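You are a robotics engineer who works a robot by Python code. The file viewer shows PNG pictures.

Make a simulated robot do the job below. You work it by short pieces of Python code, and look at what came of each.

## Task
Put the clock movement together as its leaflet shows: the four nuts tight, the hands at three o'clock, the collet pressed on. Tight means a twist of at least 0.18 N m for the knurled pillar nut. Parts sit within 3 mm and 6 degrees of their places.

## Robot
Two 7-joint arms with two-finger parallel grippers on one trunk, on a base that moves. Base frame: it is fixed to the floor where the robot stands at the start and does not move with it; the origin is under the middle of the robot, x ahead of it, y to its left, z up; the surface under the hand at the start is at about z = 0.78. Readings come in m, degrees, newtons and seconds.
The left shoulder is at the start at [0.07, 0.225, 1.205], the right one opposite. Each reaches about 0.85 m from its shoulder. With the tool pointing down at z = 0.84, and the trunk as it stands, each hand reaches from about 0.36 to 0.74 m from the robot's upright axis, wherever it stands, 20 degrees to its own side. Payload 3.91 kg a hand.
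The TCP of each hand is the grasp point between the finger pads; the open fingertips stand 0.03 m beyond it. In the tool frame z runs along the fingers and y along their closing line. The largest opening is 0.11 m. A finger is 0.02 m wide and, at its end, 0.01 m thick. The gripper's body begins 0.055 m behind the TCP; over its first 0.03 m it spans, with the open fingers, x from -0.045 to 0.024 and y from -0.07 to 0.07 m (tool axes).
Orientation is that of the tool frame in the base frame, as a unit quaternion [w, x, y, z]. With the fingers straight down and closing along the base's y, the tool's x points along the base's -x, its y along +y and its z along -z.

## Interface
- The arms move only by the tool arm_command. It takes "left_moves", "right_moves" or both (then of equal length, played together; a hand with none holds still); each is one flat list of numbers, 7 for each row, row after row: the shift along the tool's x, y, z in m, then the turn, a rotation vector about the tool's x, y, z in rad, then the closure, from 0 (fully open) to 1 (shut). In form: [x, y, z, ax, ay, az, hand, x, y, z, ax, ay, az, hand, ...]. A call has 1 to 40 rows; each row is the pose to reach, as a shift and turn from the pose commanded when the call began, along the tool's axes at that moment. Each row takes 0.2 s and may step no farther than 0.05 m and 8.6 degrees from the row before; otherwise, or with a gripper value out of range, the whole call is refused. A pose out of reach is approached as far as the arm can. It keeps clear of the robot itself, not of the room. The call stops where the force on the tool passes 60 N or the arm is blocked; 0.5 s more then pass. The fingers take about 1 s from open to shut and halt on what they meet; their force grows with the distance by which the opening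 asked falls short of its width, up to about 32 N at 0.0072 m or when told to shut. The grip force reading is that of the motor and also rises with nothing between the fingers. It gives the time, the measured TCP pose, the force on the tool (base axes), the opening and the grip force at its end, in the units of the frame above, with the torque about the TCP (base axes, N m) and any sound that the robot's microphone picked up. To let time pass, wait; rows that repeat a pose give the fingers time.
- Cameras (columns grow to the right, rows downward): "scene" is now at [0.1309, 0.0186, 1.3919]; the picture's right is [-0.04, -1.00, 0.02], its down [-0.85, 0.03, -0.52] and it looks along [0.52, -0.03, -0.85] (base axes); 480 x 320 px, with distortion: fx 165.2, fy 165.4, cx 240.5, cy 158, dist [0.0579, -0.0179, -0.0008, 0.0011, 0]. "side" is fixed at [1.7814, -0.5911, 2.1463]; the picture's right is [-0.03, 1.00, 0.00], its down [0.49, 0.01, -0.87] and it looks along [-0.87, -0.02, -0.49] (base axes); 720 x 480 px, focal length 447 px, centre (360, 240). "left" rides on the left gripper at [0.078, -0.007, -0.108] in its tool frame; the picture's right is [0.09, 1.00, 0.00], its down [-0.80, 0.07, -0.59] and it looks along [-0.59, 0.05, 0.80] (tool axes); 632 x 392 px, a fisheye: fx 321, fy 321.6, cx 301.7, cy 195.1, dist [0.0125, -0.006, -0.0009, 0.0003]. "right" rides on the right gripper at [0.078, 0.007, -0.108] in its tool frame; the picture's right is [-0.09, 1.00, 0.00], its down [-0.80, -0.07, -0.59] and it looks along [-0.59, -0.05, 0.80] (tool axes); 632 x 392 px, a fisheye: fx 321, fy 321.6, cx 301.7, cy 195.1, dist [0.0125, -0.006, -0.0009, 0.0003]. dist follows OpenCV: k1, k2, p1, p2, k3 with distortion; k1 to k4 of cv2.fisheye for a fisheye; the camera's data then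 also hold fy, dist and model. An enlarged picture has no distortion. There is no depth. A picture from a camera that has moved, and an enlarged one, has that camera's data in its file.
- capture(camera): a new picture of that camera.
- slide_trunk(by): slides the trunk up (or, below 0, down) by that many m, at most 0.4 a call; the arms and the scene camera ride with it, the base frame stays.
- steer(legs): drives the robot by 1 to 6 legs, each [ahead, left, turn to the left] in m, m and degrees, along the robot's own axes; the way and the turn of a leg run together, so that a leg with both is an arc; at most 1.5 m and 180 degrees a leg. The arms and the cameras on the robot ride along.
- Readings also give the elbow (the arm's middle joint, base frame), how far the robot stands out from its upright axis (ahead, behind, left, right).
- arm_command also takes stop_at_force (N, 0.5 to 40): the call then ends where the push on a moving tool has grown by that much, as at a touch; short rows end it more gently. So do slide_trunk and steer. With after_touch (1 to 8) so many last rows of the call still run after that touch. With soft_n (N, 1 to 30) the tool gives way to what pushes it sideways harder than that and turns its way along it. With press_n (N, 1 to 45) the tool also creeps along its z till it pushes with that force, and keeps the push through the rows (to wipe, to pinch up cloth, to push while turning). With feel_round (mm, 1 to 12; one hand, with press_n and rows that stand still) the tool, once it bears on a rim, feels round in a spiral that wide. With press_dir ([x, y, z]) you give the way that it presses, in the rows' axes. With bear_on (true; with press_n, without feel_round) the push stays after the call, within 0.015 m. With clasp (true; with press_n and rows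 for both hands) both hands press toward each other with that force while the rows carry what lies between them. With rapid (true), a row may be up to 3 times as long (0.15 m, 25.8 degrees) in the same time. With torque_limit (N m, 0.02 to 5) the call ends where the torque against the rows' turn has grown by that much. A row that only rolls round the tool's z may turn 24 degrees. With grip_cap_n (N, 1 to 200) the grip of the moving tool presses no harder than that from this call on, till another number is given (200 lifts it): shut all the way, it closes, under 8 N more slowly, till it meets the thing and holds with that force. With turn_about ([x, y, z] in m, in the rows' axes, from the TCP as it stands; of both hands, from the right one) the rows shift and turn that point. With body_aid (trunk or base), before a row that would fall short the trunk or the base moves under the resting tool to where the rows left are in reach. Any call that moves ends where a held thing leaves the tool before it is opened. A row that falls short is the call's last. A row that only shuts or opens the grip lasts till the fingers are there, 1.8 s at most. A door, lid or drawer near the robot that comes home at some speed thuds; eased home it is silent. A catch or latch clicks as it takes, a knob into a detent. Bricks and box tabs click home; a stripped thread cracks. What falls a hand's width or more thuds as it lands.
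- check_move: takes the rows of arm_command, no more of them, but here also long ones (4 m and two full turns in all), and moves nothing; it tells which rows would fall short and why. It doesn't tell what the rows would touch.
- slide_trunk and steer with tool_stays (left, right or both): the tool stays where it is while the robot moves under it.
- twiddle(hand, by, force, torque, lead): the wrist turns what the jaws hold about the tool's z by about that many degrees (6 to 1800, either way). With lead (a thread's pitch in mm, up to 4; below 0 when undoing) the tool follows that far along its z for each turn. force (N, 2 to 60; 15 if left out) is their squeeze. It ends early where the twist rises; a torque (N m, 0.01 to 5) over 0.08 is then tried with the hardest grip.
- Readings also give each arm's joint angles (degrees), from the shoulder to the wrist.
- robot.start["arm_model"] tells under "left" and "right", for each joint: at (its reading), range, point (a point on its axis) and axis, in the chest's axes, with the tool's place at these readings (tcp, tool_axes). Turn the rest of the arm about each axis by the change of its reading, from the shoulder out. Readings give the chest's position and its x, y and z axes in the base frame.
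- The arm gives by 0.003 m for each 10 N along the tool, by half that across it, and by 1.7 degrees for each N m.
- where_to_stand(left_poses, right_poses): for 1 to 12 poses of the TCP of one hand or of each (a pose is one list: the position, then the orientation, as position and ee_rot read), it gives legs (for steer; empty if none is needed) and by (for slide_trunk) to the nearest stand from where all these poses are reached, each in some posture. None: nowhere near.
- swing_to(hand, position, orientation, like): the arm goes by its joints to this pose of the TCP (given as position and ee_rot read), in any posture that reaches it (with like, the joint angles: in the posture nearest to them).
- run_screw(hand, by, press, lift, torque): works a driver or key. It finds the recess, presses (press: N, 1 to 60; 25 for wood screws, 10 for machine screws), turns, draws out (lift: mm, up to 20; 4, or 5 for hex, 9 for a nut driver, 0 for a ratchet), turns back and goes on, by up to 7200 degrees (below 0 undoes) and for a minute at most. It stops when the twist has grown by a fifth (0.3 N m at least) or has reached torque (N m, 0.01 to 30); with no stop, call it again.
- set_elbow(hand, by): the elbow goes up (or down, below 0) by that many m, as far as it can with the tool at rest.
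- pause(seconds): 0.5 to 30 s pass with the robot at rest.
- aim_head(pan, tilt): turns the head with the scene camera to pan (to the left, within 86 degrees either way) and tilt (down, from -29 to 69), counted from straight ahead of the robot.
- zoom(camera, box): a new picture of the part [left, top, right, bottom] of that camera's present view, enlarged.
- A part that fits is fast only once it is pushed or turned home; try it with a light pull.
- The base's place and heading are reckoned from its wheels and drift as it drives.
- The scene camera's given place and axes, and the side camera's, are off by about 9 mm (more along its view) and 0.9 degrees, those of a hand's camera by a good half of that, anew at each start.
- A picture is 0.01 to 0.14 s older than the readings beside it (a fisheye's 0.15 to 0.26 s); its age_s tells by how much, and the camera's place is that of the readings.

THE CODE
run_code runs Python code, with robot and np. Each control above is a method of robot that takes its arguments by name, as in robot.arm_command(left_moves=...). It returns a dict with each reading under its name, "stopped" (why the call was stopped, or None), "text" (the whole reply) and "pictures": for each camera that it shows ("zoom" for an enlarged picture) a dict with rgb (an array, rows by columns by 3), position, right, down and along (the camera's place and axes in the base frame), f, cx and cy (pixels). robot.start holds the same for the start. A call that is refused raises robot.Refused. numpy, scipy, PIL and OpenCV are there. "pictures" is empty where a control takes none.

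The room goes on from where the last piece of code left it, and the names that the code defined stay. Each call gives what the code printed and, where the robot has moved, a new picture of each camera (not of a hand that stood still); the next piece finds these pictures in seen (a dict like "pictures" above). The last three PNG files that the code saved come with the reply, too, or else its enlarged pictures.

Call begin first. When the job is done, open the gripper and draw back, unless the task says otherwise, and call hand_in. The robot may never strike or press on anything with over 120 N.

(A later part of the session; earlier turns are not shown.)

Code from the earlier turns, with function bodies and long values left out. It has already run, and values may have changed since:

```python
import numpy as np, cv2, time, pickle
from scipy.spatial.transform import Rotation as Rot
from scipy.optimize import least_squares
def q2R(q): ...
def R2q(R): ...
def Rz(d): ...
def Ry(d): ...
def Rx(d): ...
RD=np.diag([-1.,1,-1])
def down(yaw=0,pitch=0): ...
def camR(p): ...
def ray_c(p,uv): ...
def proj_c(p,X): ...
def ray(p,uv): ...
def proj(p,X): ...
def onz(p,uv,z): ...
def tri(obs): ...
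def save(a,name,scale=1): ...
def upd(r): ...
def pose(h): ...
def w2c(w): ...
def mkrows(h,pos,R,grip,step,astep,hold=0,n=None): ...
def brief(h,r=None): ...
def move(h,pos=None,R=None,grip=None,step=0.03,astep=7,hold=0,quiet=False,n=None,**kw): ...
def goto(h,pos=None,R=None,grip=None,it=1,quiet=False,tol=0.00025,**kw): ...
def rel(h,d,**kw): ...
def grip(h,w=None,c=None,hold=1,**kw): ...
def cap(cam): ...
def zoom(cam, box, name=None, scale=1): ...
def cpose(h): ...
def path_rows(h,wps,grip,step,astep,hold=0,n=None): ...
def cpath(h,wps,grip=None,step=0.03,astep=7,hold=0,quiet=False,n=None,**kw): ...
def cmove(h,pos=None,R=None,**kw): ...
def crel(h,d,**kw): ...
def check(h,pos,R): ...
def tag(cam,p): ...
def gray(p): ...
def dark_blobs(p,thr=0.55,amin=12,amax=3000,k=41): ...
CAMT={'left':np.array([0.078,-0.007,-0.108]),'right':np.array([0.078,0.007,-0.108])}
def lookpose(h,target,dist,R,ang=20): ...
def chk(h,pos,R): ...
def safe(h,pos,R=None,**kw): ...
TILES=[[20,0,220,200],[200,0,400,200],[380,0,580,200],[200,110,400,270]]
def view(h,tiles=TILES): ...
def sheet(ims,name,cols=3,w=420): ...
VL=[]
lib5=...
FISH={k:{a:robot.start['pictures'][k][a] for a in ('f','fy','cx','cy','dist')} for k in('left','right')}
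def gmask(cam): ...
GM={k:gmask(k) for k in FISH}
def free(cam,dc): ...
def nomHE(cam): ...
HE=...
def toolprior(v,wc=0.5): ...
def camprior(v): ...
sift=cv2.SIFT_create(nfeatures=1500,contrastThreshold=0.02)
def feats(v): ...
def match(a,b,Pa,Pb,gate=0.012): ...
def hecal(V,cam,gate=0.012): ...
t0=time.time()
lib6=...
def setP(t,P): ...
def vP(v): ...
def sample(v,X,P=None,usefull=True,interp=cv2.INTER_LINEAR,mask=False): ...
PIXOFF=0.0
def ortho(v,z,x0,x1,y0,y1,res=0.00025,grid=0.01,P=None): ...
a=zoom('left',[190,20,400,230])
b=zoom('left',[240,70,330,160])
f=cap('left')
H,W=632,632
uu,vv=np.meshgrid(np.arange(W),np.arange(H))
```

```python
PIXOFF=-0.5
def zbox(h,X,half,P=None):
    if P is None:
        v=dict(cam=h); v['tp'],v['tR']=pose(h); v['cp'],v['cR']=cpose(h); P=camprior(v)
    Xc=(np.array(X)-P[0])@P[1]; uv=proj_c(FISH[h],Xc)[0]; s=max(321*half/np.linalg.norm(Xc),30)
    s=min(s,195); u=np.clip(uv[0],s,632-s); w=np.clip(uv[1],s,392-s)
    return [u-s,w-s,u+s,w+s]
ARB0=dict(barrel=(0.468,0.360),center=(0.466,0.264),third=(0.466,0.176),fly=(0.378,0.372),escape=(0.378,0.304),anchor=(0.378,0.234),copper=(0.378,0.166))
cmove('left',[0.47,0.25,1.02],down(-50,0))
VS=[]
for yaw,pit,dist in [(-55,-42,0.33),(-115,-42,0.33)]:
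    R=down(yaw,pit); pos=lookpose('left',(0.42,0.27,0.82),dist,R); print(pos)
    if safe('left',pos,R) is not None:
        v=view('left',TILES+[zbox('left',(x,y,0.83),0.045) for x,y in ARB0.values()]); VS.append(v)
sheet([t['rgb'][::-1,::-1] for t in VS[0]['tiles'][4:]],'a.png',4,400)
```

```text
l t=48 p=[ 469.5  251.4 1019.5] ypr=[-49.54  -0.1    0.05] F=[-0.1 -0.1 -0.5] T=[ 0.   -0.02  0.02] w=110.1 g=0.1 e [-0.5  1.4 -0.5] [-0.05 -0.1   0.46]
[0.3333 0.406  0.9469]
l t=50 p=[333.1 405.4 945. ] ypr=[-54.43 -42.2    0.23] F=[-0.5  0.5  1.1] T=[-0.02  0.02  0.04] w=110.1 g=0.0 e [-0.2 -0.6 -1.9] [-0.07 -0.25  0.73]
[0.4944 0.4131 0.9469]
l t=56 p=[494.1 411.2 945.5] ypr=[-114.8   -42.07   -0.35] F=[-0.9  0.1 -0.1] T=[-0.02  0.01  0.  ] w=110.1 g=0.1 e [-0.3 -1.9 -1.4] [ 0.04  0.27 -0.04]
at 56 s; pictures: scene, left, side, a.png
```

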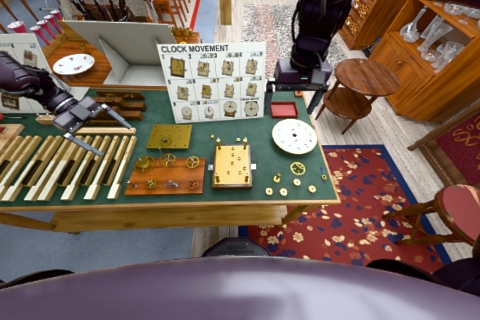

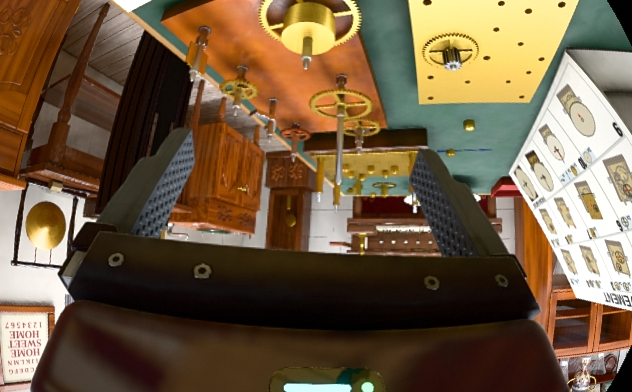

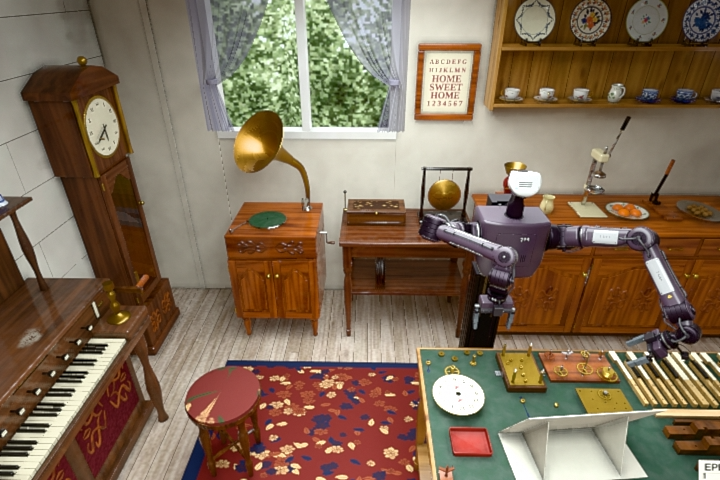

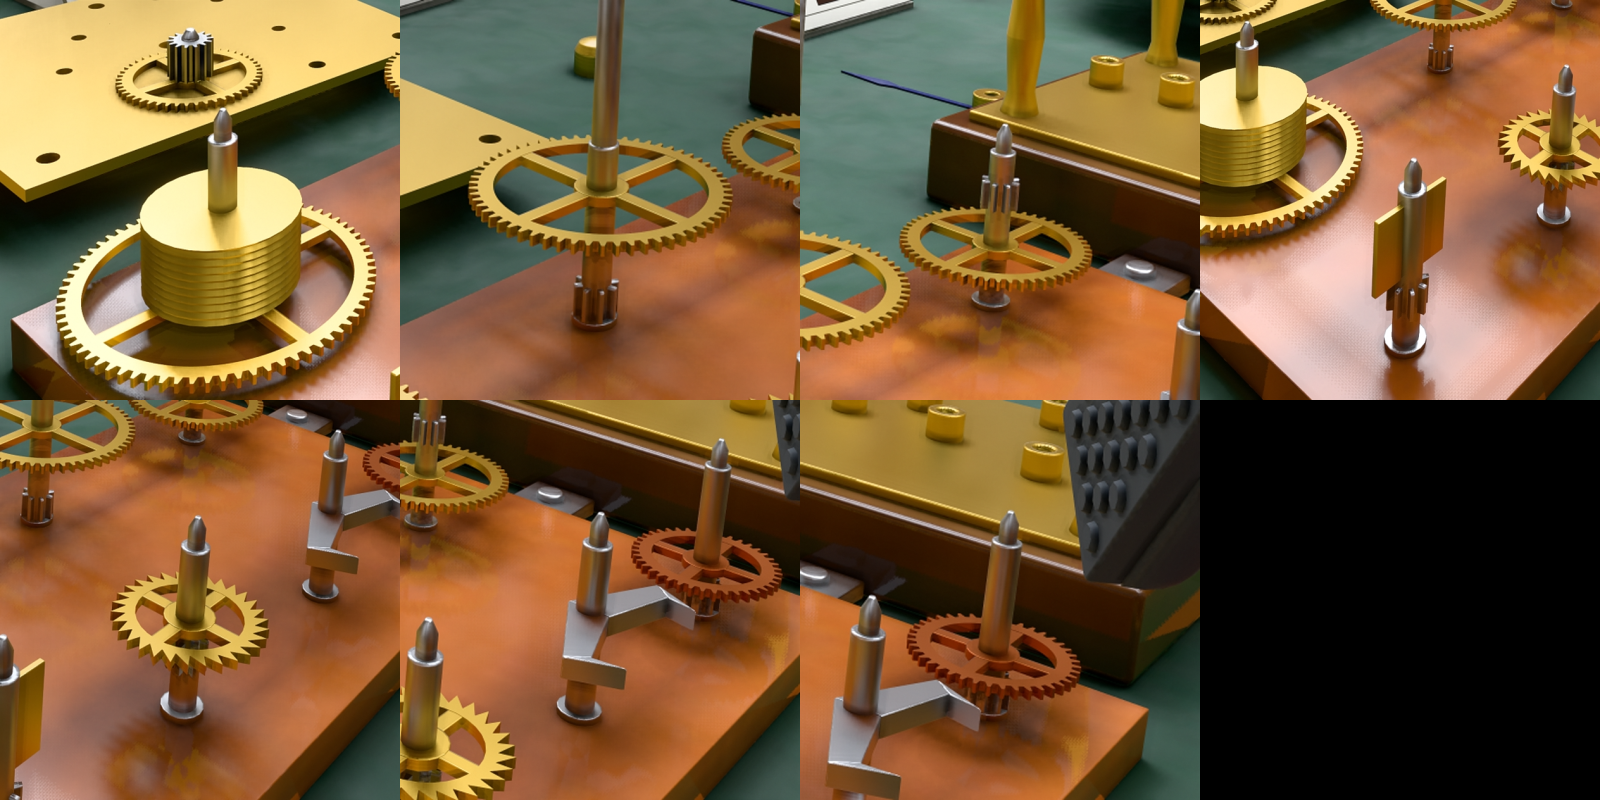

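```python
lib7=r'''
from scipy.ndimage import gaussian_filter1d
FEAT=np.array([[.5,.5,0],[0,1,-1],[1,-1,0],[0,0,1],[.33,.33,.33],[1,0,0],[1,0,-1]])  # 0 lum,1 yellow,2 red,3 blue,4 any,5 R,6 R-B
EZ=np.array([0,0,1.])
def E(X,T,N,f,pol,w=1.0):
    n=len(X); return np.c_[X,np.broadcast_to(T,(n,3)),np.broadcast_to(N,(n,3)),np.full(n,f),np.full(n,pol),np.broadcast_to(w,(n,))]
def circ(c,r,f,pol,n=20,th=None,cam=None,R=None,w=1.0,side=None):
    R=np.eye(3) if R is None else R; a=(np.arange(n)+.3)*2*np.pi/n
    N=np.c_[np.cos(a),np.sin(a),0*a]@R.T; T=np.c_[-np.sin(a),np.cos(a),0*a]@R.T; X=np.array(c)+r*N; w=np.full(n,float(w))
    if cam is not None:
        fac=((cam-X)*N).sum(1)>0
        if th: X=X-np.outer(fac*th,R[:,2])
        if side=='far': w=w*~fac
        if side=='near': w=w*fac
    return E(X,T,N,f,pol,w)
def line(a,b,N,f,pol,n=20,th=None,cam=None,w=1.0,side=None,up=EZ):
    a=np.array(a,float);b=np.array(b,float); s=(np.arange(n)+.5)/n; X=a+np.outer(s,b-a); T=(b-a)/np.linalg.norm(b-a); w=np.full(n,float(w))
    if cam is not None:
        fac=(cam-X)@np.array(N)>0
        if th: X=X-np.outer(fac*th,up)
        if side=='far': w=w*~fac
        if side=='near': w=w*fac
    return E(X,T,N,f,pol,w)
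def rect(c,R,a,b,f,pol,n=24,**kw):
    o=[]
    for sx,sy in((1,0),(-1,0),(0,1),(0,-1)):
        N=R@np.array([sx,sy,0.]); m=c+R@np.array([sx*a,sy*b,0]); t=R@np.array([abs(sy)*a,abs(sx)*b,0])*0.96
        o.append(line(m-t,m+t,N,f,pol,n,up=R[:,2],**kw))
    return np.vstack(o)
def cyl(a,b,r,cam,f,pol,n=6,w=1.0):
    a=np.array(a,float);b=np.array(b,float); T=(b-a)/np.linalg.norm(b-a); N=np.cross(T,a-cam); N/=np.linalg.norm(N)
    return np.vstack([line(a+s*r*N,b+s*r*N,s*N,f,pol,n,w=w) for s in(1,-1)])
def measure(v,P,M,rng,thr=25,sm=0.00022,tw=0.0003):
    X,T,N=M[:,:3],M[:,3:6],M[:,6:9]; d=X-P[0]; dist=np.linalg.norm(d,axis=1); d/=dist[:,None]
    n=np.cross(T,d); nn=np.linalg.norm(n,axis=1); n/=nn[:,None]+1e-9; sg=(n*N).sum(1); n*=np.sign(sg)[:,None]
    st=0.00008; s=np.arange(-(rng+.0007),rng+.00071,st); acc=0; ok=True
    for k in(-1,0,1):
        c,g=sample(v,X[:,None]+s[None,:,None]*n[:,None]+k*tw*T[:,None],P,usefull=False,mask=v.get('mask',True)); acc=acc+c/3; ok=ok&g.all(1)
    G=gaussian_filter1d(acc,sm/st,axis=1,order=1,mode='nearest')*(sm/st*2.5)
    f=M[:,9].astype(int); g=np.einsum('nsc,nc->ns',G,FEAT[f])*-M[:,10:11]; g=np.where((f==4)[:,None]|(M[:,10:11]==0),np.linalg.norm(G,axis=2)/1.5,g)
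    sc=g*np.exp(-0.5*(s/rng/0.9)**2)*(np.abs(s)<=rng); pk=np.zeros_like(g,bool); pk[:,1:-1]=(g[:,1:-1]>=g[:,:-2])&(g[:,1:-1]>g[:,2:]); sc=sc*pk
    j=np.clip(sc.argmax(1),1,len(s)-2); i=np.arange(len(j)); a,b,c=g[i,j-1],g[i,j],g[i,j+1]; so=s[j]+st*np.clip(.5*(a-c)/(a-2*b+c-1e-9),-1,1)
    w=M[:,11]*ok*(sc.max(1)>0)*np.clip(b/thr-0.4,0,1)*(np.abs(sg)>0.15)*(nn>0.15)
    Y=X+so[:,None]*n; nc=np.cross(T,Y-P[0]); nc/=np.linalg.norm(nc,axis=1)[:,None]+1e-12; nc*=np.sign((nc*n).sum(1))[:,None]
    return dict(nc=nc@P[1],w=w,Yc=(Y-P[0])@P[1],s=so)
def rob(e): return np.sign(e)*np.sqrt(np.log1p(e*e))
def efit(V,model,th,free_,rngs=(0.003,0.0015,0.0008),posefree=True,prior=None,he=None,verbose=True,psig=(1.0,2.5),nfev=12,thr=25):
    """th: dict in mm / deg. free_: names. model(th,cam,v)->edge array"""
    th=dict(th); th0=dict(th); nf=len(free_); prior=prior or {}
    for rng in rngs:
        P0=[vP(v) for v in V]; ms=[measure(v,P,model(th,P[0],v),rng,thr) for v,P in zip(V,P0)]; sig=max(rng/6,0.00013)
        x0=np.r_[[th[k] for k in free_],np.zeros(6*len(V) if posefree else 0),np.zeros(6 if he else 0)]
        def unpack(x):
            t=dict(th); t.update(zip(free_,x[:nf])); Q=P0
            if posefree: Q=[(p+x[nf+6*k:nf+6*k+3]*1e-3,Rot.from_rotvec(x[nf+6*k+3:nf+6*k+6]*1e-3).as_matrix()@R) for k,(p,R) in enumerate(P0)]
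            H=dict(HE)
            if he: H[he]=(HE[he][0]+x[-6:-3]*1e-3,HE[he][1]@Rot.from_rotvec(x[-3:]*1e-3).as_matrix())
            return t,Q,H
        cache={}
        def raw(x):
            t,Q,H=unpack(x); key=x[:nf].tobytes()
            if key not in cache:
                if len(cache)>3: cache.pop(list(cache)[1])
                cache[key]=[model(t,P[0],v)[m['w']>0,:3] for v,P,m in zip(V,P0,ms)]
            return [((X-q[0])@q[1]*m['nc'][m['w']>0]).sum(1) for X,q,m in zip(cache[key],Q,ms)],t,Q,H
        def res(x):
            es,t,Q,H=raw(x); r=[rob(e/sig)*np.sqrt(m['w'][m['w']>0])*0.6 for e,m in zip(es,ms)]
            if posefree:
                for v,q in zip(V,Q):
                    if v['cam'] in H and 'tp' in v:
                        p,R=toolprior(v); R2=q[1]@H[v['cam']][1].T; p2=q[0]-R2@H[v['cam']][0]
                        r.append(np.r_[(p2-p-TOFF[v['cam']])*1e3/psig[0],Rot.from_matrix(R2@R.T).as_rotvec()*1e3/psig[1]])
            r.append(np.array([(t[k]-(s[0] if np.ndim(s) else th0[k]))/(s[1] if np.ndim(s) else s) for k,s in [(k,prior.get(k,10)) for k in free_]]))
            return np.concatenate(r)
        s=least_squares(res,x0,max_nfev=nfev); es,th,Q,H=raw(s.x)
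        if posefree:
            for v,q in zip(V,Q): v['P']=q
        if he: HE[he]=H[he]
    sd=np.sqrt(np.diag(np.linalg.pinv(s.jac.T@s.jac)))
    for v,m,e in zip(V,ms,es):
        m['e']=np.zeros(len(m['w'])); m['e'][m['w']>0]=e; v['m']=m; v['nin']=int((np.abs(e)<0.0003).sum()); v['nall']=len(e)
    if verbose:
        print(' '.join(f'{k}={th[k]:.2f}({d:.2f})' for k,d in zip(free_,sd)),'| inl',[f"{v['nin']}/{v['nall']}" for v in V],'med %.3f'%(np.median(np.abs(np.concatenate(es)))*1e3))
        if he: print('he',HE[he][0]*1e3,sd[-6:])
    th['_sd']=sd
    return th
if 'TOFF' not in globals(): TOFF={'left':np.zeros(3),'right':np.zeros(3)}
def overlay(v,t,M=None,P=None,meas=True,scale=1):
    P=P or vP(v); im=cv2.resize(t['rgb'],None,fx=scale,fy=scale,interpolation=cv2.INTER_CUBIC) if scale!=1 else t['rgb'].copy()
    def dots(Xc,col):
        Xc=Xc[Xc[:,2]>0.01]
        if len(Xc)==0: return
        for u in (proj_c(t,Xc))*scale-0.5:
            if np.abs(u).max()<5000: cv2.circle(im,(int(u[0]*8),int(u[1]*8)),9,col,-1,cv2.LINE_AA,3)
    if M is not None: dots((M[M[:,11]>0,:3]-P[0])@P[1],(255,0,255))
    if meas and 'm' in v:
        m=v['m']; g=np.abs(m['e'])<0.0003; dots(m['Yc'][(m['w']>0)&g],(0,0,255)); dots(m['Yc'][(m['w']>0)&~g],(255,0,0))
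    return im
def vtool(v):
    q=vP(v); t,M=HE[v['cam']]; R=q[1]@M.T; return q[0]-R@t,R
def ypr(R): return Rot.from_matrix(R@RD.T).as_euler('ZYX',degrees=True)
BN=['center','escape','anchor','third','barrel','copper','fly']
def sframe(t): return np.array([t['sx'],t['sy'],t['sz']])*1e-3,Rz(t['syaw'])
def m_stand(t,cam,v=None,bushes=BN):
    c,R=sframe(t); o=[rect(c,R,t['sa']*1e-3,t['sb']*1e-3,1,1,26,th=t['sth']*1e-3,cam=cam)]
    for b in bushes:
        q=c+R@np.array([t[b+'x'],t[b+'y'],t['bh']])*1e-3
        o+=[circ(q,t['bri']*1e-3,0,-1,16),circ(q,t['bro']*1e-3,0,1,16,cam=cam,side='near')]
    for i in(1,-1):
        for j in(1,-1):
            q=c+R@np.array([i*t['pa'],j*t['pb'],0])*1e-3
            o+=[circ(q+EZ*t['ph']*1e-3,t['pr']*1e-3,0,1,16),circ(q+EZ*t['pth']*1e-3,t['ptr']*1e-3,3,1,8,w=0.5)]
    return np.vstack(o)
def m_board(t,cam,v=None):
    c=np.array([t['bx'],t['by'],t['bz']])*1e-3
    return rect(c,Rz(t['byaw']),t['ba']*1e-3,t['bb']*1e-3,2,1,30,cam=cam,side='far')
def m_boardn(t,cam,v=None):
    c=np.array([t['bx'],t['by'],t['bz']])*1e-3
    return rect(c,Rz(t['byaw']),t['ba']*1e-3,t['bb']*1e-3,5,1,30,cam=cam,side='near',w=0.6)
def fframe(t): return np.array([t['fx'],t['fy'],t['fz']])*1e-3,Rot.from_euler('xy',[t.get('frx',0),t.get('fry',0)],degrees=True).as_matrix()@Rz(t['fyaw'])
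def fholes(t):
    return [(i*t['pa'],j*t['pb'],t['fr1']) for i in(1,-1) for j in(1,-1)]+[(t[b+'x'],t[b+'y'],t['fr2'] if b=='center' else t['fr3']) for b in BN]+[(t['d%dx'%k],t['d%dy'%k],t['fr4']) for k in range(3)]
def m_front(t,cam,v=None,holes=True):
    c,R=fframe(t); o=[rect(c,R,t['sa']*1e-3,t['sb']*1e-3,1,1,26,th=t['fth']*1e-3,cam=cam)]
    if holes:
        for x,y,r in fholes(t): o.append(circ(c+R@np.array([x,y,0])*1e-3,r*1e-3,0,-1,10,R=R))
    return np.vstack(o)
'''
open('lib7.py','w').write(lib7); exec(lib7)
def elev(v,xy,z0,z1,half=0.02,res=0.00015,P=None,grid=0.005):
    P=P or vP(v); c=np.array([xy[0],xy[1],0.]); d=c-P[0]; d[2]=0; d/=np.linalg.norm(d); r=np.cross(d,EZ)
    zs=np.arange(z1,z0,-res); us=np.arange(-half,half,res); X=c+zs[:,None,None]*EZ+us[None,:,None]*r
    im=np.clip(sample(v,X,P)[0],0,255).astype(np.uint8); W=im.shape[1]
    for z in np.arange(np.ceil(z0/grid)*grid,z1,grid):
        k=int(round((z1-z)/res)); cv2.line(im,(0,k),(8,k),(255,0,255),1); cv2.putText(im,f'{z*1000:.0f}',(9,k+4),0,0.35,(255,0,255),1); cv2.circle(im,(int(half/res),k),1,(255,0,255),-1)
    return im
sheet([ortho(VL[k],0.784,0.54,0.70,0.19,0.39,0.0004) for k in (0,2)],'a.png',2,500)
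sheet([elev(VS[0],xy,0.79,0.91) for xy in list(ARB0.values())],'b.png',7,220)
sheet([elev(VL[k],(0.529,0.071),0.81,0.90) for k in (8,11,12,13)]+[elev(VS[0],(0.529,0.071),0.81,0.90)],'c.png',5,220)
```

```text
at 56 s; pictures: a.png, b.png, c.png
```

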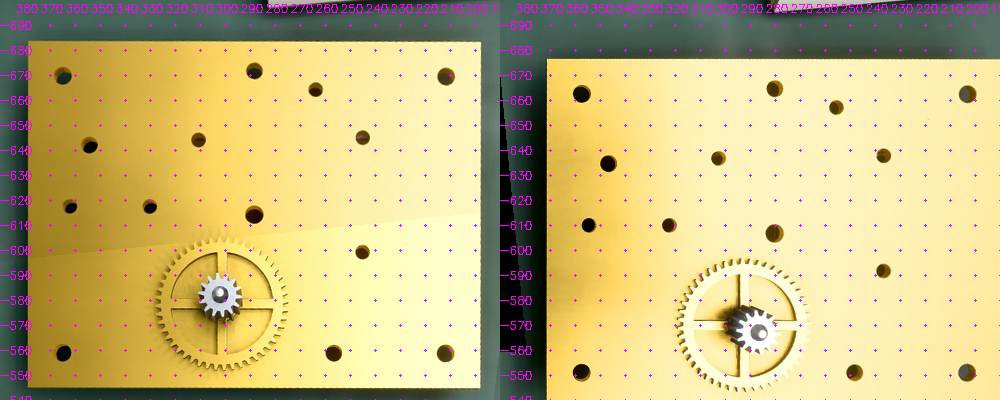

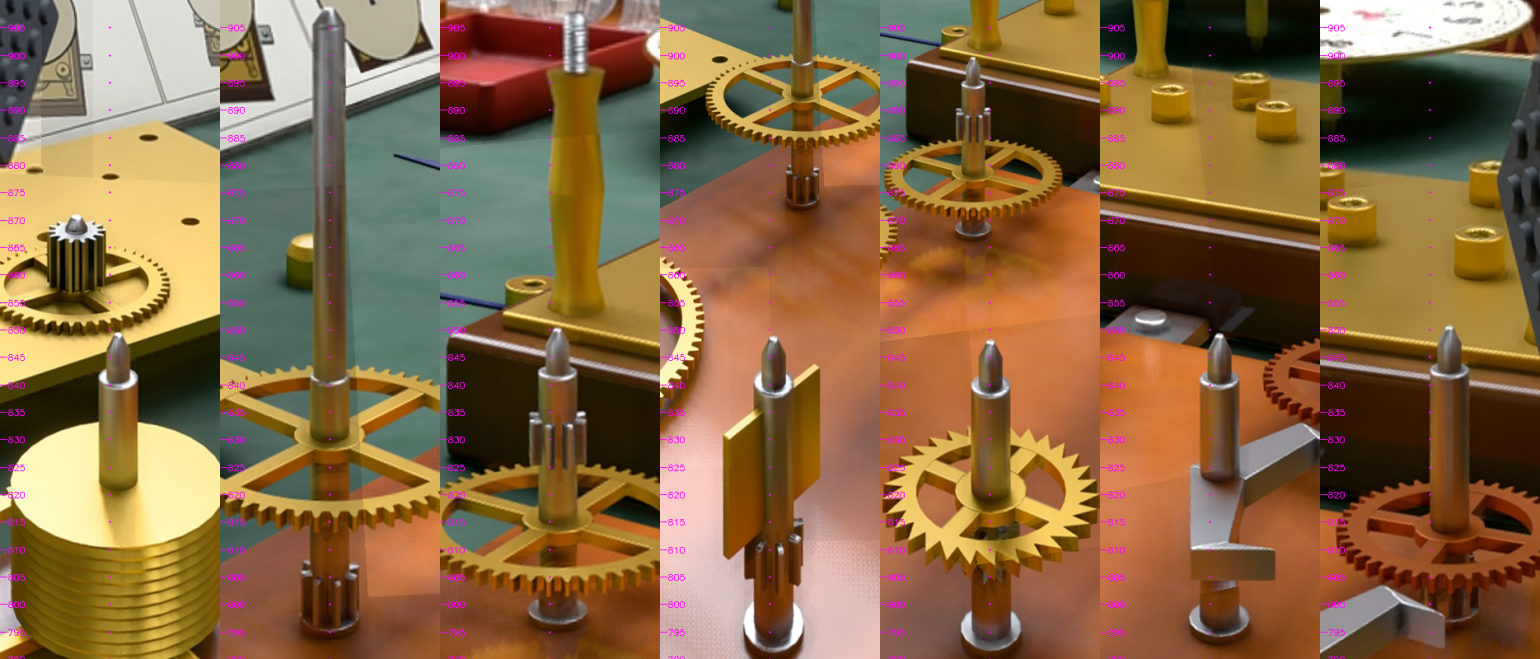

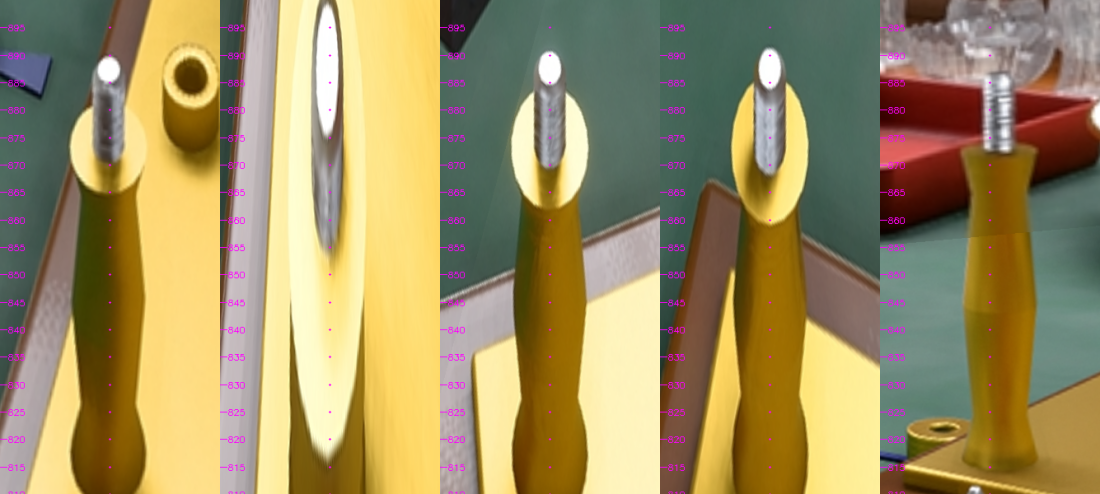

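```python
TH=dict(sx=457,sy=18.8,sz=815,syaw=0,sa=85,sb=65,sth=3,bh=8,bri=3.8,bro=6.5,pa=72,pb=52,ph=57.5,pr=7,pth=72,ptr=2,
 centerx=0,centery=0,escapex=39.5,escapey=-3,anchorx=70,anchory=-3,thirdx=21,thirdy=-28.5,barrelx=-41,barrely=14,copperx=-41,coppery=-29,flyx=-23,flyy=-47,
 bx=423,by=264,bz=795,byaw=0,ba=75,bb=135,fx=608.5,fy=288,fz=803,fyaw=90,fth=3,fr1=3.5,fr2=3.5,fr3=2.7,fr4=3.2,d0x=62,d0y=-26,d1x=0,d1y=-53.5,d2x=-29.5,d2y=52)
def m_all(t,cam,v=None): return np.vstack([m_stand(t,cam),m_board(t,cam),m_boardn(t,cam),m_front(t,cam)])
t0=time.time()
fr=[k for k in TH if k not in('centerx','centery')]
V=VL+VS
TH1=efit(V,m_all,TH,['sx','sy','sz','bx','by','bz','ba','bb','fx','fy','fz'],rngs=(0.004,),nfev=8)
TH1=efit(V,m_all,TH1,fr,rngs=(0.002,0.001),nfev=8,he='left')
print(time.time()-t0)
sheet([overlay(V[k],V[k]['tiles'][1],m_all(TH1,vP(V[k])[0])) for k in (10,13,0,4)],'a.png',2,632)
```

```text
sx=457.39(0.29) sy=17.79(0.30) sz=816.61(0.31) bx=422.73(0.29) by=263.82(0.30) bz=795.43(0.33) ba=75.17(0.10) bb=135.30(0.16) fx=608.16(0.29) fy=288.67(0.28) fz=802.10(0.31) | inl ['204/319', '254/411', '199/267', '231/287', '213/287', '106/153', '211/396', '252/455', '237/452', '111/327', '215/322', '180/331', '222/468', '332/492', '195/501', '247/521'] med 0.246
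sx=457.01(0.50) sy=19.18(0.52) sz=813.74(0.93) syaw=-0.11(0.08) sa=84.77(0.16) sb=64.84(0.12) sth=-0.32(0.09) bh=10.58(0.07) bri=3.81(0.01) bro=6.25(0.02) pa=71.80(0.14) pb=51.86(0.10) ph=56.91(0.13) pr=6.99(0.02) pth=70.82(0.16) ptr=2.01(0.04) escapex=39.18(0.08) escapey=-2.98(0.04) anchorx=69.10(0.13) anchory=-2.99(0.04) thirdx=20.93(0.05) thirdy=-27.92(0.06) barrelx=-40.60(0.08) barrely=13.96(0.04) copperx=-40.60(0.08) coppery=-28.92(0.06) flyx=-22.96(0.05) flyy=-46.89(0.10) bx=422.58(0.43) by=263.62(0.42) bz=794.81(0.92) byaw=-0.12(0.08) ba=74.79(0.14) bb=134.57(0.25) fx=607.11(0.53) fy=288.18(0.46) fz=800.98(0.92) fyaw=89.88(0.08) fth=0.24(0.09) fr1=3.26(0.02) fr2=3.36(0.04) fr3=2.66(0.02) fr4=3.06(0.02) d0x=61.78(0.13) d0y=-25.93(0.08) d1x=0.00(0.05) d1y=-53.82(0.12) d2x=-29.92(0.07) d2y=51.83(0.11) | inl ['287/320', '380/410', '272/274', '273/274', '284/287', '139/141', '375/385', '442/457', '421/437', '318/321', '307/318', '321/323', '464/474', '486/504', '402/474', '444/508'] med 0.051
he [  76.1439   -9.1286 -105.6305] [0.4147 0.4485 1.134  0.6868 1.0346 1.2156]
201.0150089263916
at 56 s; pictures: a.png
```

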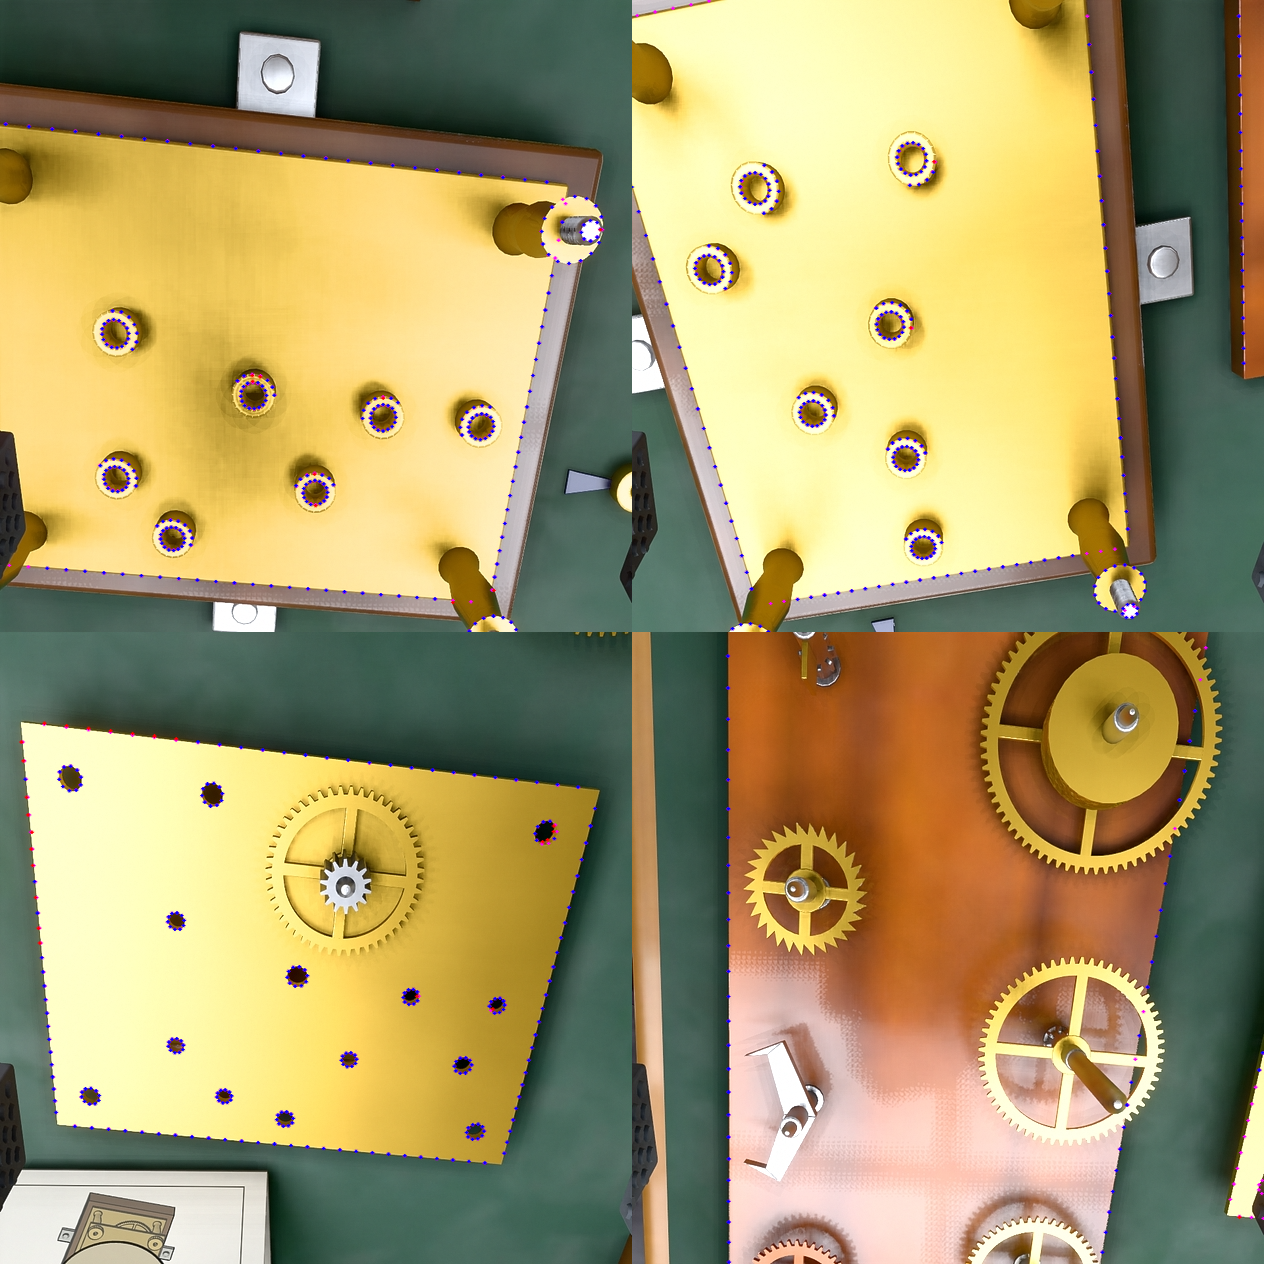

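```python
t0=time.time()
TH1.update(sa=85,sb=65,pa=72,pb=52,ba=75,bb=135,sth=0,fth=0)
fr2=[k for k in fr if k not in('sa','sb','pa','pb','ba','bb','sth','fth')]
TH1=efit(V,m_all,TH1,fr2,rngs=(0.0012,),nfev=10,he='left')
print(time.time()-t0)
for v in V:
    p,R=vtool(v); print(np.round((p-v['cp'])*1e3,1),np.round((p-v['tp'])*1e3,1),np.round(np.degrees(Rot.from_matrix(R@v['cR'].T).as_rotvec()),2),np.round(np.degrees(Rot.from_matrix(R@v['tR'].T).as_rotvec()),2))
WZ=dict(barrel=0.802,center=0.828,third=0.813,fly=0.84,escape=0.8195,anchor=0.821,copper=0.812)
sheet([ortho(V[k],WZ[n],x-.042,x+.042,y-.042,y+.042,0.0003) for k in(4,5) for n,(x,y) in ARB0.items()],'a.png',7,230)
```

```text
sx=456.98(0.50) sy=18.60(0.40) sz=814.13(0.92) syaw=-0.11(0.08) bh=10.42(0.05) bri=3.82(0.01) bro=6.26(0.02) ph=56.92(0.07) pr=7.01(0.02) pth=70.84(0.10) ptr=2.01(0.04) escapex=39.30(0.04) escapey=-3.00(0.04) anchorx=69.31(0.04) anchory=-3.01(0.04) thirdx=20.99(0.04) thirdy=-28.02(0.04) barrelx=-40.72(0.04) barrely=13.99(0.04) copperx=-40.72(0.04) coppery=-29.02(0.04) flyx=-23.02(0.04) flyy=-47.05(0.04) bx=422.48(0.43) by=263.77(0.40) bz=794.91(0.91) byaw=-0.13(0.08) fx=607.48(0.44) fy=288.35(0.43) fz=801.09(0.91) fyaw=89.88(0.08) fr1=3.26(0.02) fr2=3.37(0.04) fr3=2.67(0.02) fr4=3.07(0.02) d0x=61.95(0.07) d0y=-26.01(0.07) d1x=0.01(0.06) d1y=-53.97(0.07) d2x=-29.99(0.06) d2y=51.94(0.05) | inl ['286/321', '389/411', '270/272', '275/278', '282/288', '140/143', '375/385', '440/456', '420/437', '317/322', '308/320', '322/324', '463/471', '486/504', '398/472', '448/518'] med 0.056
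he [  76.3455   -9.0264 -106.5858] [0.399  0.45   0.9224 0.6964 1.0434 1.2217]
113.10242462158203
[ 0.3 -0.4 -0.7] [ 0.7  0.7 -0.1] [-0.01  0.15  0.33] [ 0.1  -0.08 -0.25]
[ 0.3  0.3 -0.2] [-0.2  0.9  1.2] [0.13 0.05 0.29] [-0.01 -0.02 -0.19]
[-0.1 -0.4 -1.2] [-0.7  0.   0.5] [-0.2   0.04 -0.04] [-0.04  0.04 -0.2 ]
[-1.5  0.3 -2.6] [-1.4  0.4 -0.1] [-0.2   0.1   0.06] [-0.03  0.1  -0.1 ]
[ 0.3 -0.5 -1. ] [0.6 1.2 1.5] [-0.07  0.08  0.07] [ 0.06  0.02 -0.11]
[ 0.4 -0.5 -0.2] [0.9 0.  1.1] [0.09 0.05 0.21] [ 0.03 -0.1  -0.22]
[-0.3  0.2 -0. ] [0.5 0.3 1.1] [0.05 0.05 0.38] [-0.   -0.05 -0.24]
[-0.2 -0.4  1.5] [-0.5  1.3  0.7] [0.05 0.27 0.23] [-0.04 -0.08 -0.23]
[-0.1 -0.  -0.3] [1.  0.2 1.2] [-0.09 -0.08  0.35] [-0.09  0.09 -0.3 ]
[ 0.8  1.8 -1.6] [-1.1  1.3  0.3] [0.05 0.16 0.38] [ 0.03 -0.13 -0.09]
[ 0.1 -1.6 -1.1] [-0.3  0.7  1.6] [ 0.12 -0.02 -0.08] [-0.06 -0.01 -0.24]
[ 0.8 -1.7 -0.8] [-0.9 -0.6  0.3] [-0.01  0.07  0.22] [-0.11  0.02 -0.2 ]
[ 0.6 -1.2 -0.8] [-1.6 -0.8 -0.4] [-0.03  0.2   0.05] [ 0.13  0.   -0.15]
[ 0.6 -1.3 -0.3] [-0.1 -0.1  1.3] [-0.06  0.11  0.11] [ 0.07  0.03 -0.14]
[ 0.8 -0.5 -1.3] [0.6 0.6 0.5] [ 0.05 -0.02  0.42] [ 0.02 -0.08 -0.11]
[-0.3 -0.9 -0.5] [-0.3  0.5  0.6] [0.01 0.15 0.06] [-0.05 -0.05 -0.2 ]
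at 56 s; pictures: a.png
```

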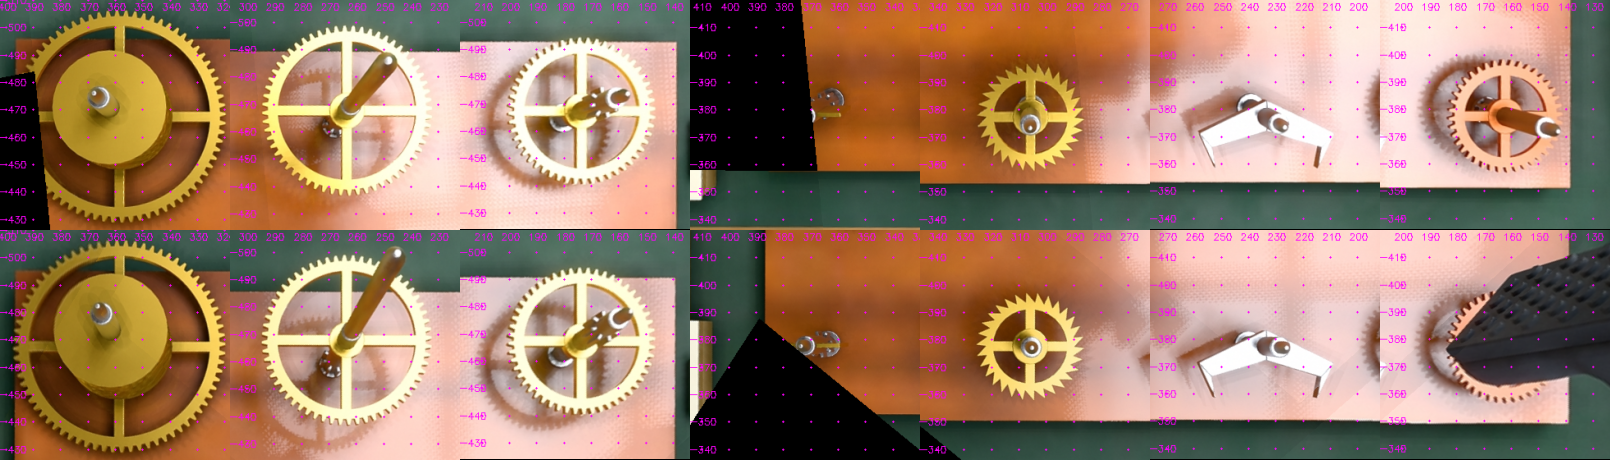

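```python
lib8=r'''
def aframe(t): return np.array([t['ax'],t['ay'],t['az']])*1e-3,Rot.from_rotvec(np.radians([t['arx'],t['ary'],0])).as_matrix()
def m_arbor(t,cam,v=None,top=True,low=False):
    c,R=aframe(t); u=R[:,2]*1e-3; o=[]
    if t['ri']>0:
        f=4 if t['name']=='copper' else 1
        o.append(circ(c+u*t['hw'],t['ri']*1e-3,f,-1,40,R=R,cam=cam,side='near'))
        o.append(circ(c+u*t['hw'],t['ri']*1e-3,0 if f==1 else 4,-1,40,R=R,cam=cam,side='far',w=0.4))
    if t['name']=='barrel': o.append(circ(c+u*t['hd'],t['rd']*1e-3,4,1,30,R=R))
    if top:
        o.append(cyl(c+u*t['s0'],c+u*45,0.0035,cam,4,0,8))
        o.append(cyl(c+u*48,c+u*50,0.002,cam,4,0,2) if t['name']!='center' else cyl(c+u*50,c+u*106,0.003,cam,4,0,20))
    if low:
        if t['l1']>0: o.append(cyl(c+u*t['l0'],c+u*t['l1'],0.0035,cam,4,0,5))
        o.append(circ(c+u*1.2,0.0055,4,0,16,R=R,w=0.5))
    return np.vstack(o)
'''
open('lib8.py','w').write(lib8); exec(lib8)
AR={}
for n,(x,y,hw,ri,s0,l0,l1) in dict(barrel=(467,360,7,32.5,29,0,0),center=(467,264,33,24,37,12,28),third=(467,176,18,20.5,39,3,12),fly=(378,368,0,0,41,3,8),escape=(378,304,24.5,12.5,28,3,10),anchor=(378,234,0,0,29,3,10),copper=(378,166,17,14.5,21,0,0)).items():
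    t=dict(name=n,ax=x,ay=y,az=TH1['bz'],arx=0,ary=0,hw=hw,ri=ri,s0=s0,l0=l0,l1=l1,hd=27,rd=20)
    W=[dict(v) for v in V[3:8]+VS]
    mm=lambda t,c,v: m_arbor(t,c,v,low=True)
    t=efit(W,mm,t,['ax','ay']+(['hw','ri'] if ri else [])+(['hd','rd'] if n=='barrel' else []),rngs=(0.002,0.001),posefree=False,verbose=False)
    print(n,end=' '); AR[n]=efit(W,mm,t,['ax','ay','arx','ary']+(['hw','ri'] if ri else [])+(['hd','rd'] if n=='barrel' else []),rngs=(0.0006,),posefree=False,prior=dict(arx=1,ary=1))
sheet([elev(VS[1],(a['ax']*1e-3,a['ay']*1e-3),0.79,0.86,0.014,0.00012) for a in AR.values()],'a.png',7,220)
cmove('left',[0.47,0.27,1.0],down(-90,0))
FV=[]
for w in (0.11,0.06,0.03,0.007,0.0):
    grip('left',w); FV.append(view('left',[[150,60,450,300],[240,100,360,220]]))
sheet([v['tiles'][0] for v in FV[1:]],'b.png',4,400)
save(FV[3]['tiles'][1],'c.png')
```

```text
barrel ax=467.73(0.04) ay=358.66(0.04) arx=-0.09(0.08) ary=-0.00(0.07) hw=6.64(0.08) ri=33.13(0.03) hd=26.74(0.05) rd=19.46(0.02) | inl ['71/76', '70/74', '88/90', '81/86', '63/66', '81/89', '65/70'] med 0.058
center ax=467.52(0.04) ay=263.62(0.05) arx=-0.08(0.04) ary=-0.02(0.04) hw=34.56(0.05) ri=25.13(0.03) | inl ['88/98', '98/107', '90/101', '98/106', '82/90', '106/114', '103/108'] med 0.063
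third ax=467.31(0.05) ay=173.68(0.07) arx=-0.04(0.12) ary=-0.06(0.09) hw=18.61(0.06) ri=21.11(0.04) | inl ['56/73', '44/56', '41/57', '4/8', '67/73', '61/74', '55/63'] med 0.085
fly ax=377.69(0.09) ay=370.58(0.15) arx=0.43(0.23) ary=-0.23(0.15) | inl ['3/5', '4/7', '8/13', '14/28', '0/0', '14/26', '21/27'] med 0.227
escape ax=377.64(0.06) ay=305.79(0.08) arx=-0.20(0.17) ary=0.04(0.12) hw=26.56(0.07) ri=13.40(0.03) | inl ['50/64', '41/44', '41/46', '38/43', '0/0', '72/77', '59/70'] med 0.089
anchor ax=377.40(0.06) ay=233.71(0.11) arx=-0.20(0.20) ary=0.09(0.10) | inl ['31/39', '25/30', '29/31', '28/33', '5/8', '33/41', '32/42'] med 0.113
copper ax=378.17(0.10) ay=166.01(0.12) arx=0.49(0.33) ary=-0.09(0.18) hw=16.41(0.11) ri=14.85(0.10) | inl ['30/37', '23/41', '0/0', '27/43', '13/22', '18/36', '28/48'] med 0.221
l t=58 p=[470.1 271.  998.3] ypr=[-89.84   0.16   0.16] F=[-0.1  0.   0.5] T=[-0.01 -0.04  0.  ] w=110.1 g=0.0 e [ 0.1  1.  -1.7] [ 0.16 -0.16  0.16]
l t=58 p=[470.3 270.7 998.6] ypr=[-89.84  -0.     0.16] F=[0.4 1.2 0. ] T=[0.03 0.01 0.02] w=110.1 g=0.0
l t=60 p=[470.2 270.9 998.2] ypr=[-89.84  -0.08   0.08] F=[ 0.2 -0.5 -1.1] T=[-0.02  0.    0.01] w=59.5 g=0.1
l t=62 p=[470.  270.6 998.4] ypr=[-89.84  -0.24   0.08] F=[0.8 0.1 0.1] T=[-0.03 -0.01 -0.03] w=29.6 g=0.0
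l t=63 p=[470.4 271.  998.6] ypr=[-89.51  -0.24   0.08] F=[0.1 0.6 0.4] T=[ 0.03  0.   -0.04] w=7.2 g=0.0
l t=65 p=[470.2 270.7 999.4] ypr=[-89.51   0.16   0.  ] F=[ 0.2  0.  -1. ] T=[-0.01  0.01  0.02] w=0.0 g=23.2
at 65 s; pictures: scene, left, side, a.png, b.png, c.png
```

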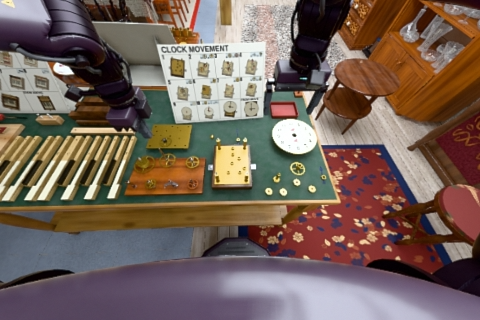

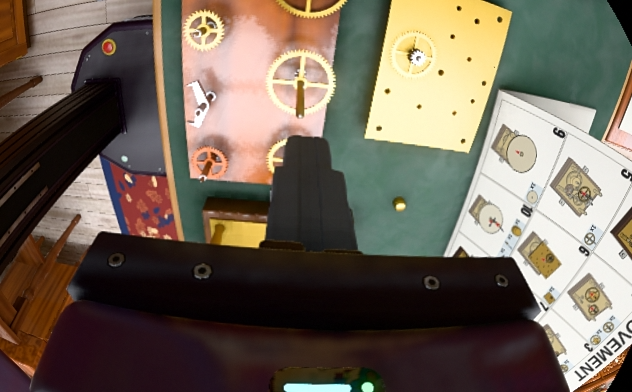

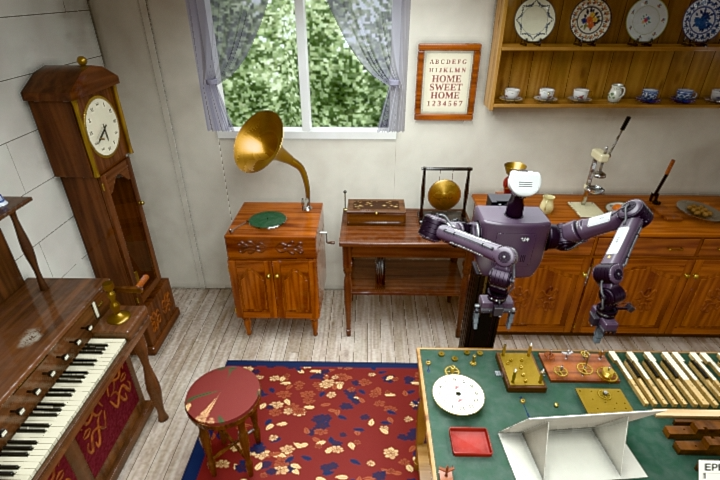

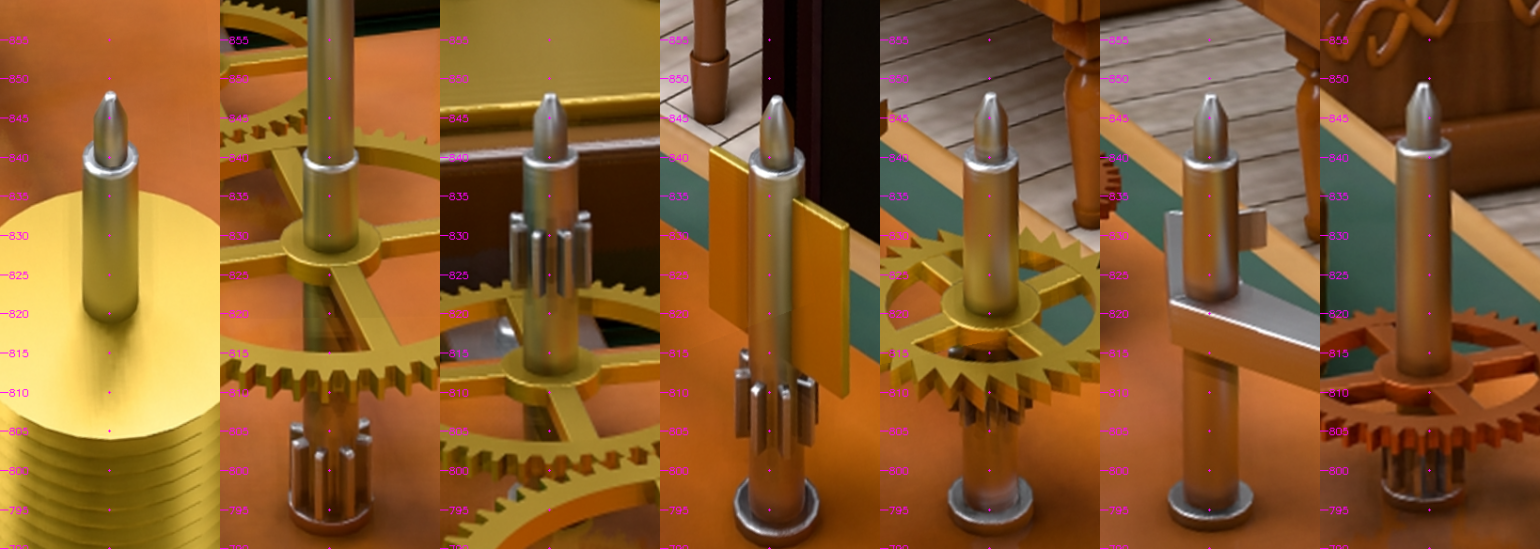

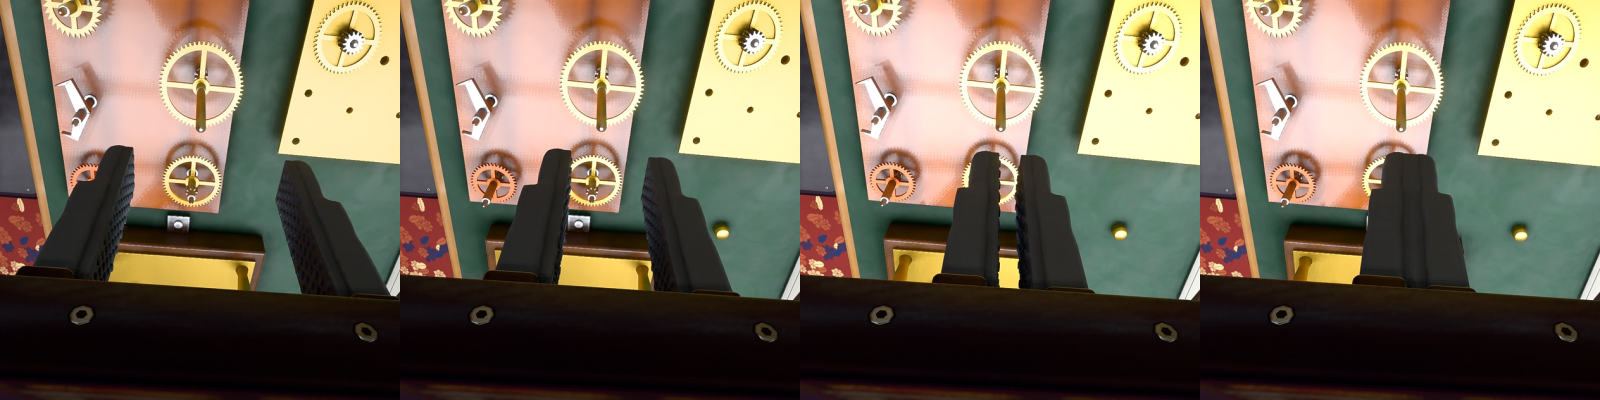

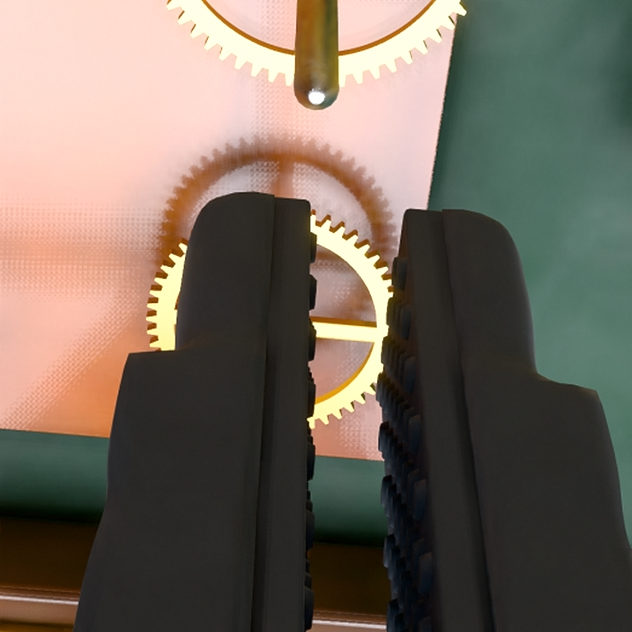

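```python
def toolortho(v,x=0.008,y0=-0.04,y1=0.04,z0=0.0,z1=0.04,res=0.0001):
    ys=np.arange(y0,y1,res); zs=np.arange(z1,z0,-res); X=np.stack(np.broadcast_arrays(x,ys[None,:],zs[:,None]),-1)
    im=np.clip(sample(v,X,HE[v['cam']])[0]**0.7*5.3,0,255).astype(np.uint8)
    for y in np.arange(y0,y1,0.005):
        for z in np.arange(z0,z1,0.005): cv2.circle(im,(int(round((y-y0)/res)),int(round((z1-z)/res))),1,(255,0,255) if abs(y)>1e-6 and abs(z-0.03)>1e-6 else (255,0,0),-1)
    return im
sheet([toolortho(v) for v in FV[1:]],'a.png',2,800)
t=FV[3]['tiles'][1]
d=ray_c(t,[(309.5,200.5),(405.5,209.5)])@HE['left'][1].T
print(HE['left'][0]+d*((0.03-HE['left'][0][2])/d[:,2])[:,None])
t=AR['copper']; t.update(ax=377.4,ay=163.8,hw=18.6,arx=0,ary=0)
W=[dict(v) for v in V[3:8]+VS]
AR['copper']=efit(W,mm,t,['ax','ay','arx','ary','hw','ri'],rngs=(0.001,0.0006,),posefree=False,prior=dict(arx=1,ary=1))
t=AR['fly']; t.update(ax=377.7,ay=371.8,arx=0,ary=0)
AR['fly']=efit(W,mm,t,['ax','ay','arx','ary'],rngs=(0.001,0.0006,),posefree=False,prior=dict(arx=1,ary=1))
```

```text
[[ 0.0097 -0.0044  0.03  ]
 [ 0.0096  0.0046  0.03  ]]
ax=377.32(0.06) ay=162.02(0.10) arx=0.31(0.25) ary=0.01(0.12) hw=16.76(0.08) ri=15.12(0.03) | inl ['56/63', '60/67', '0/0', '59/66', '29/37', '44/53', '42/52'] med 0.080
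ax=377.87(0.07) ay=371.97(0.08) arx=-0.15(0.15) ary=-0.02(0.11) | inl ['0/0', '6/8', '11/13', '36/40', '0/0', '34/43', '34/43'] med 0.118
at 65 s; pictures: a.png
```

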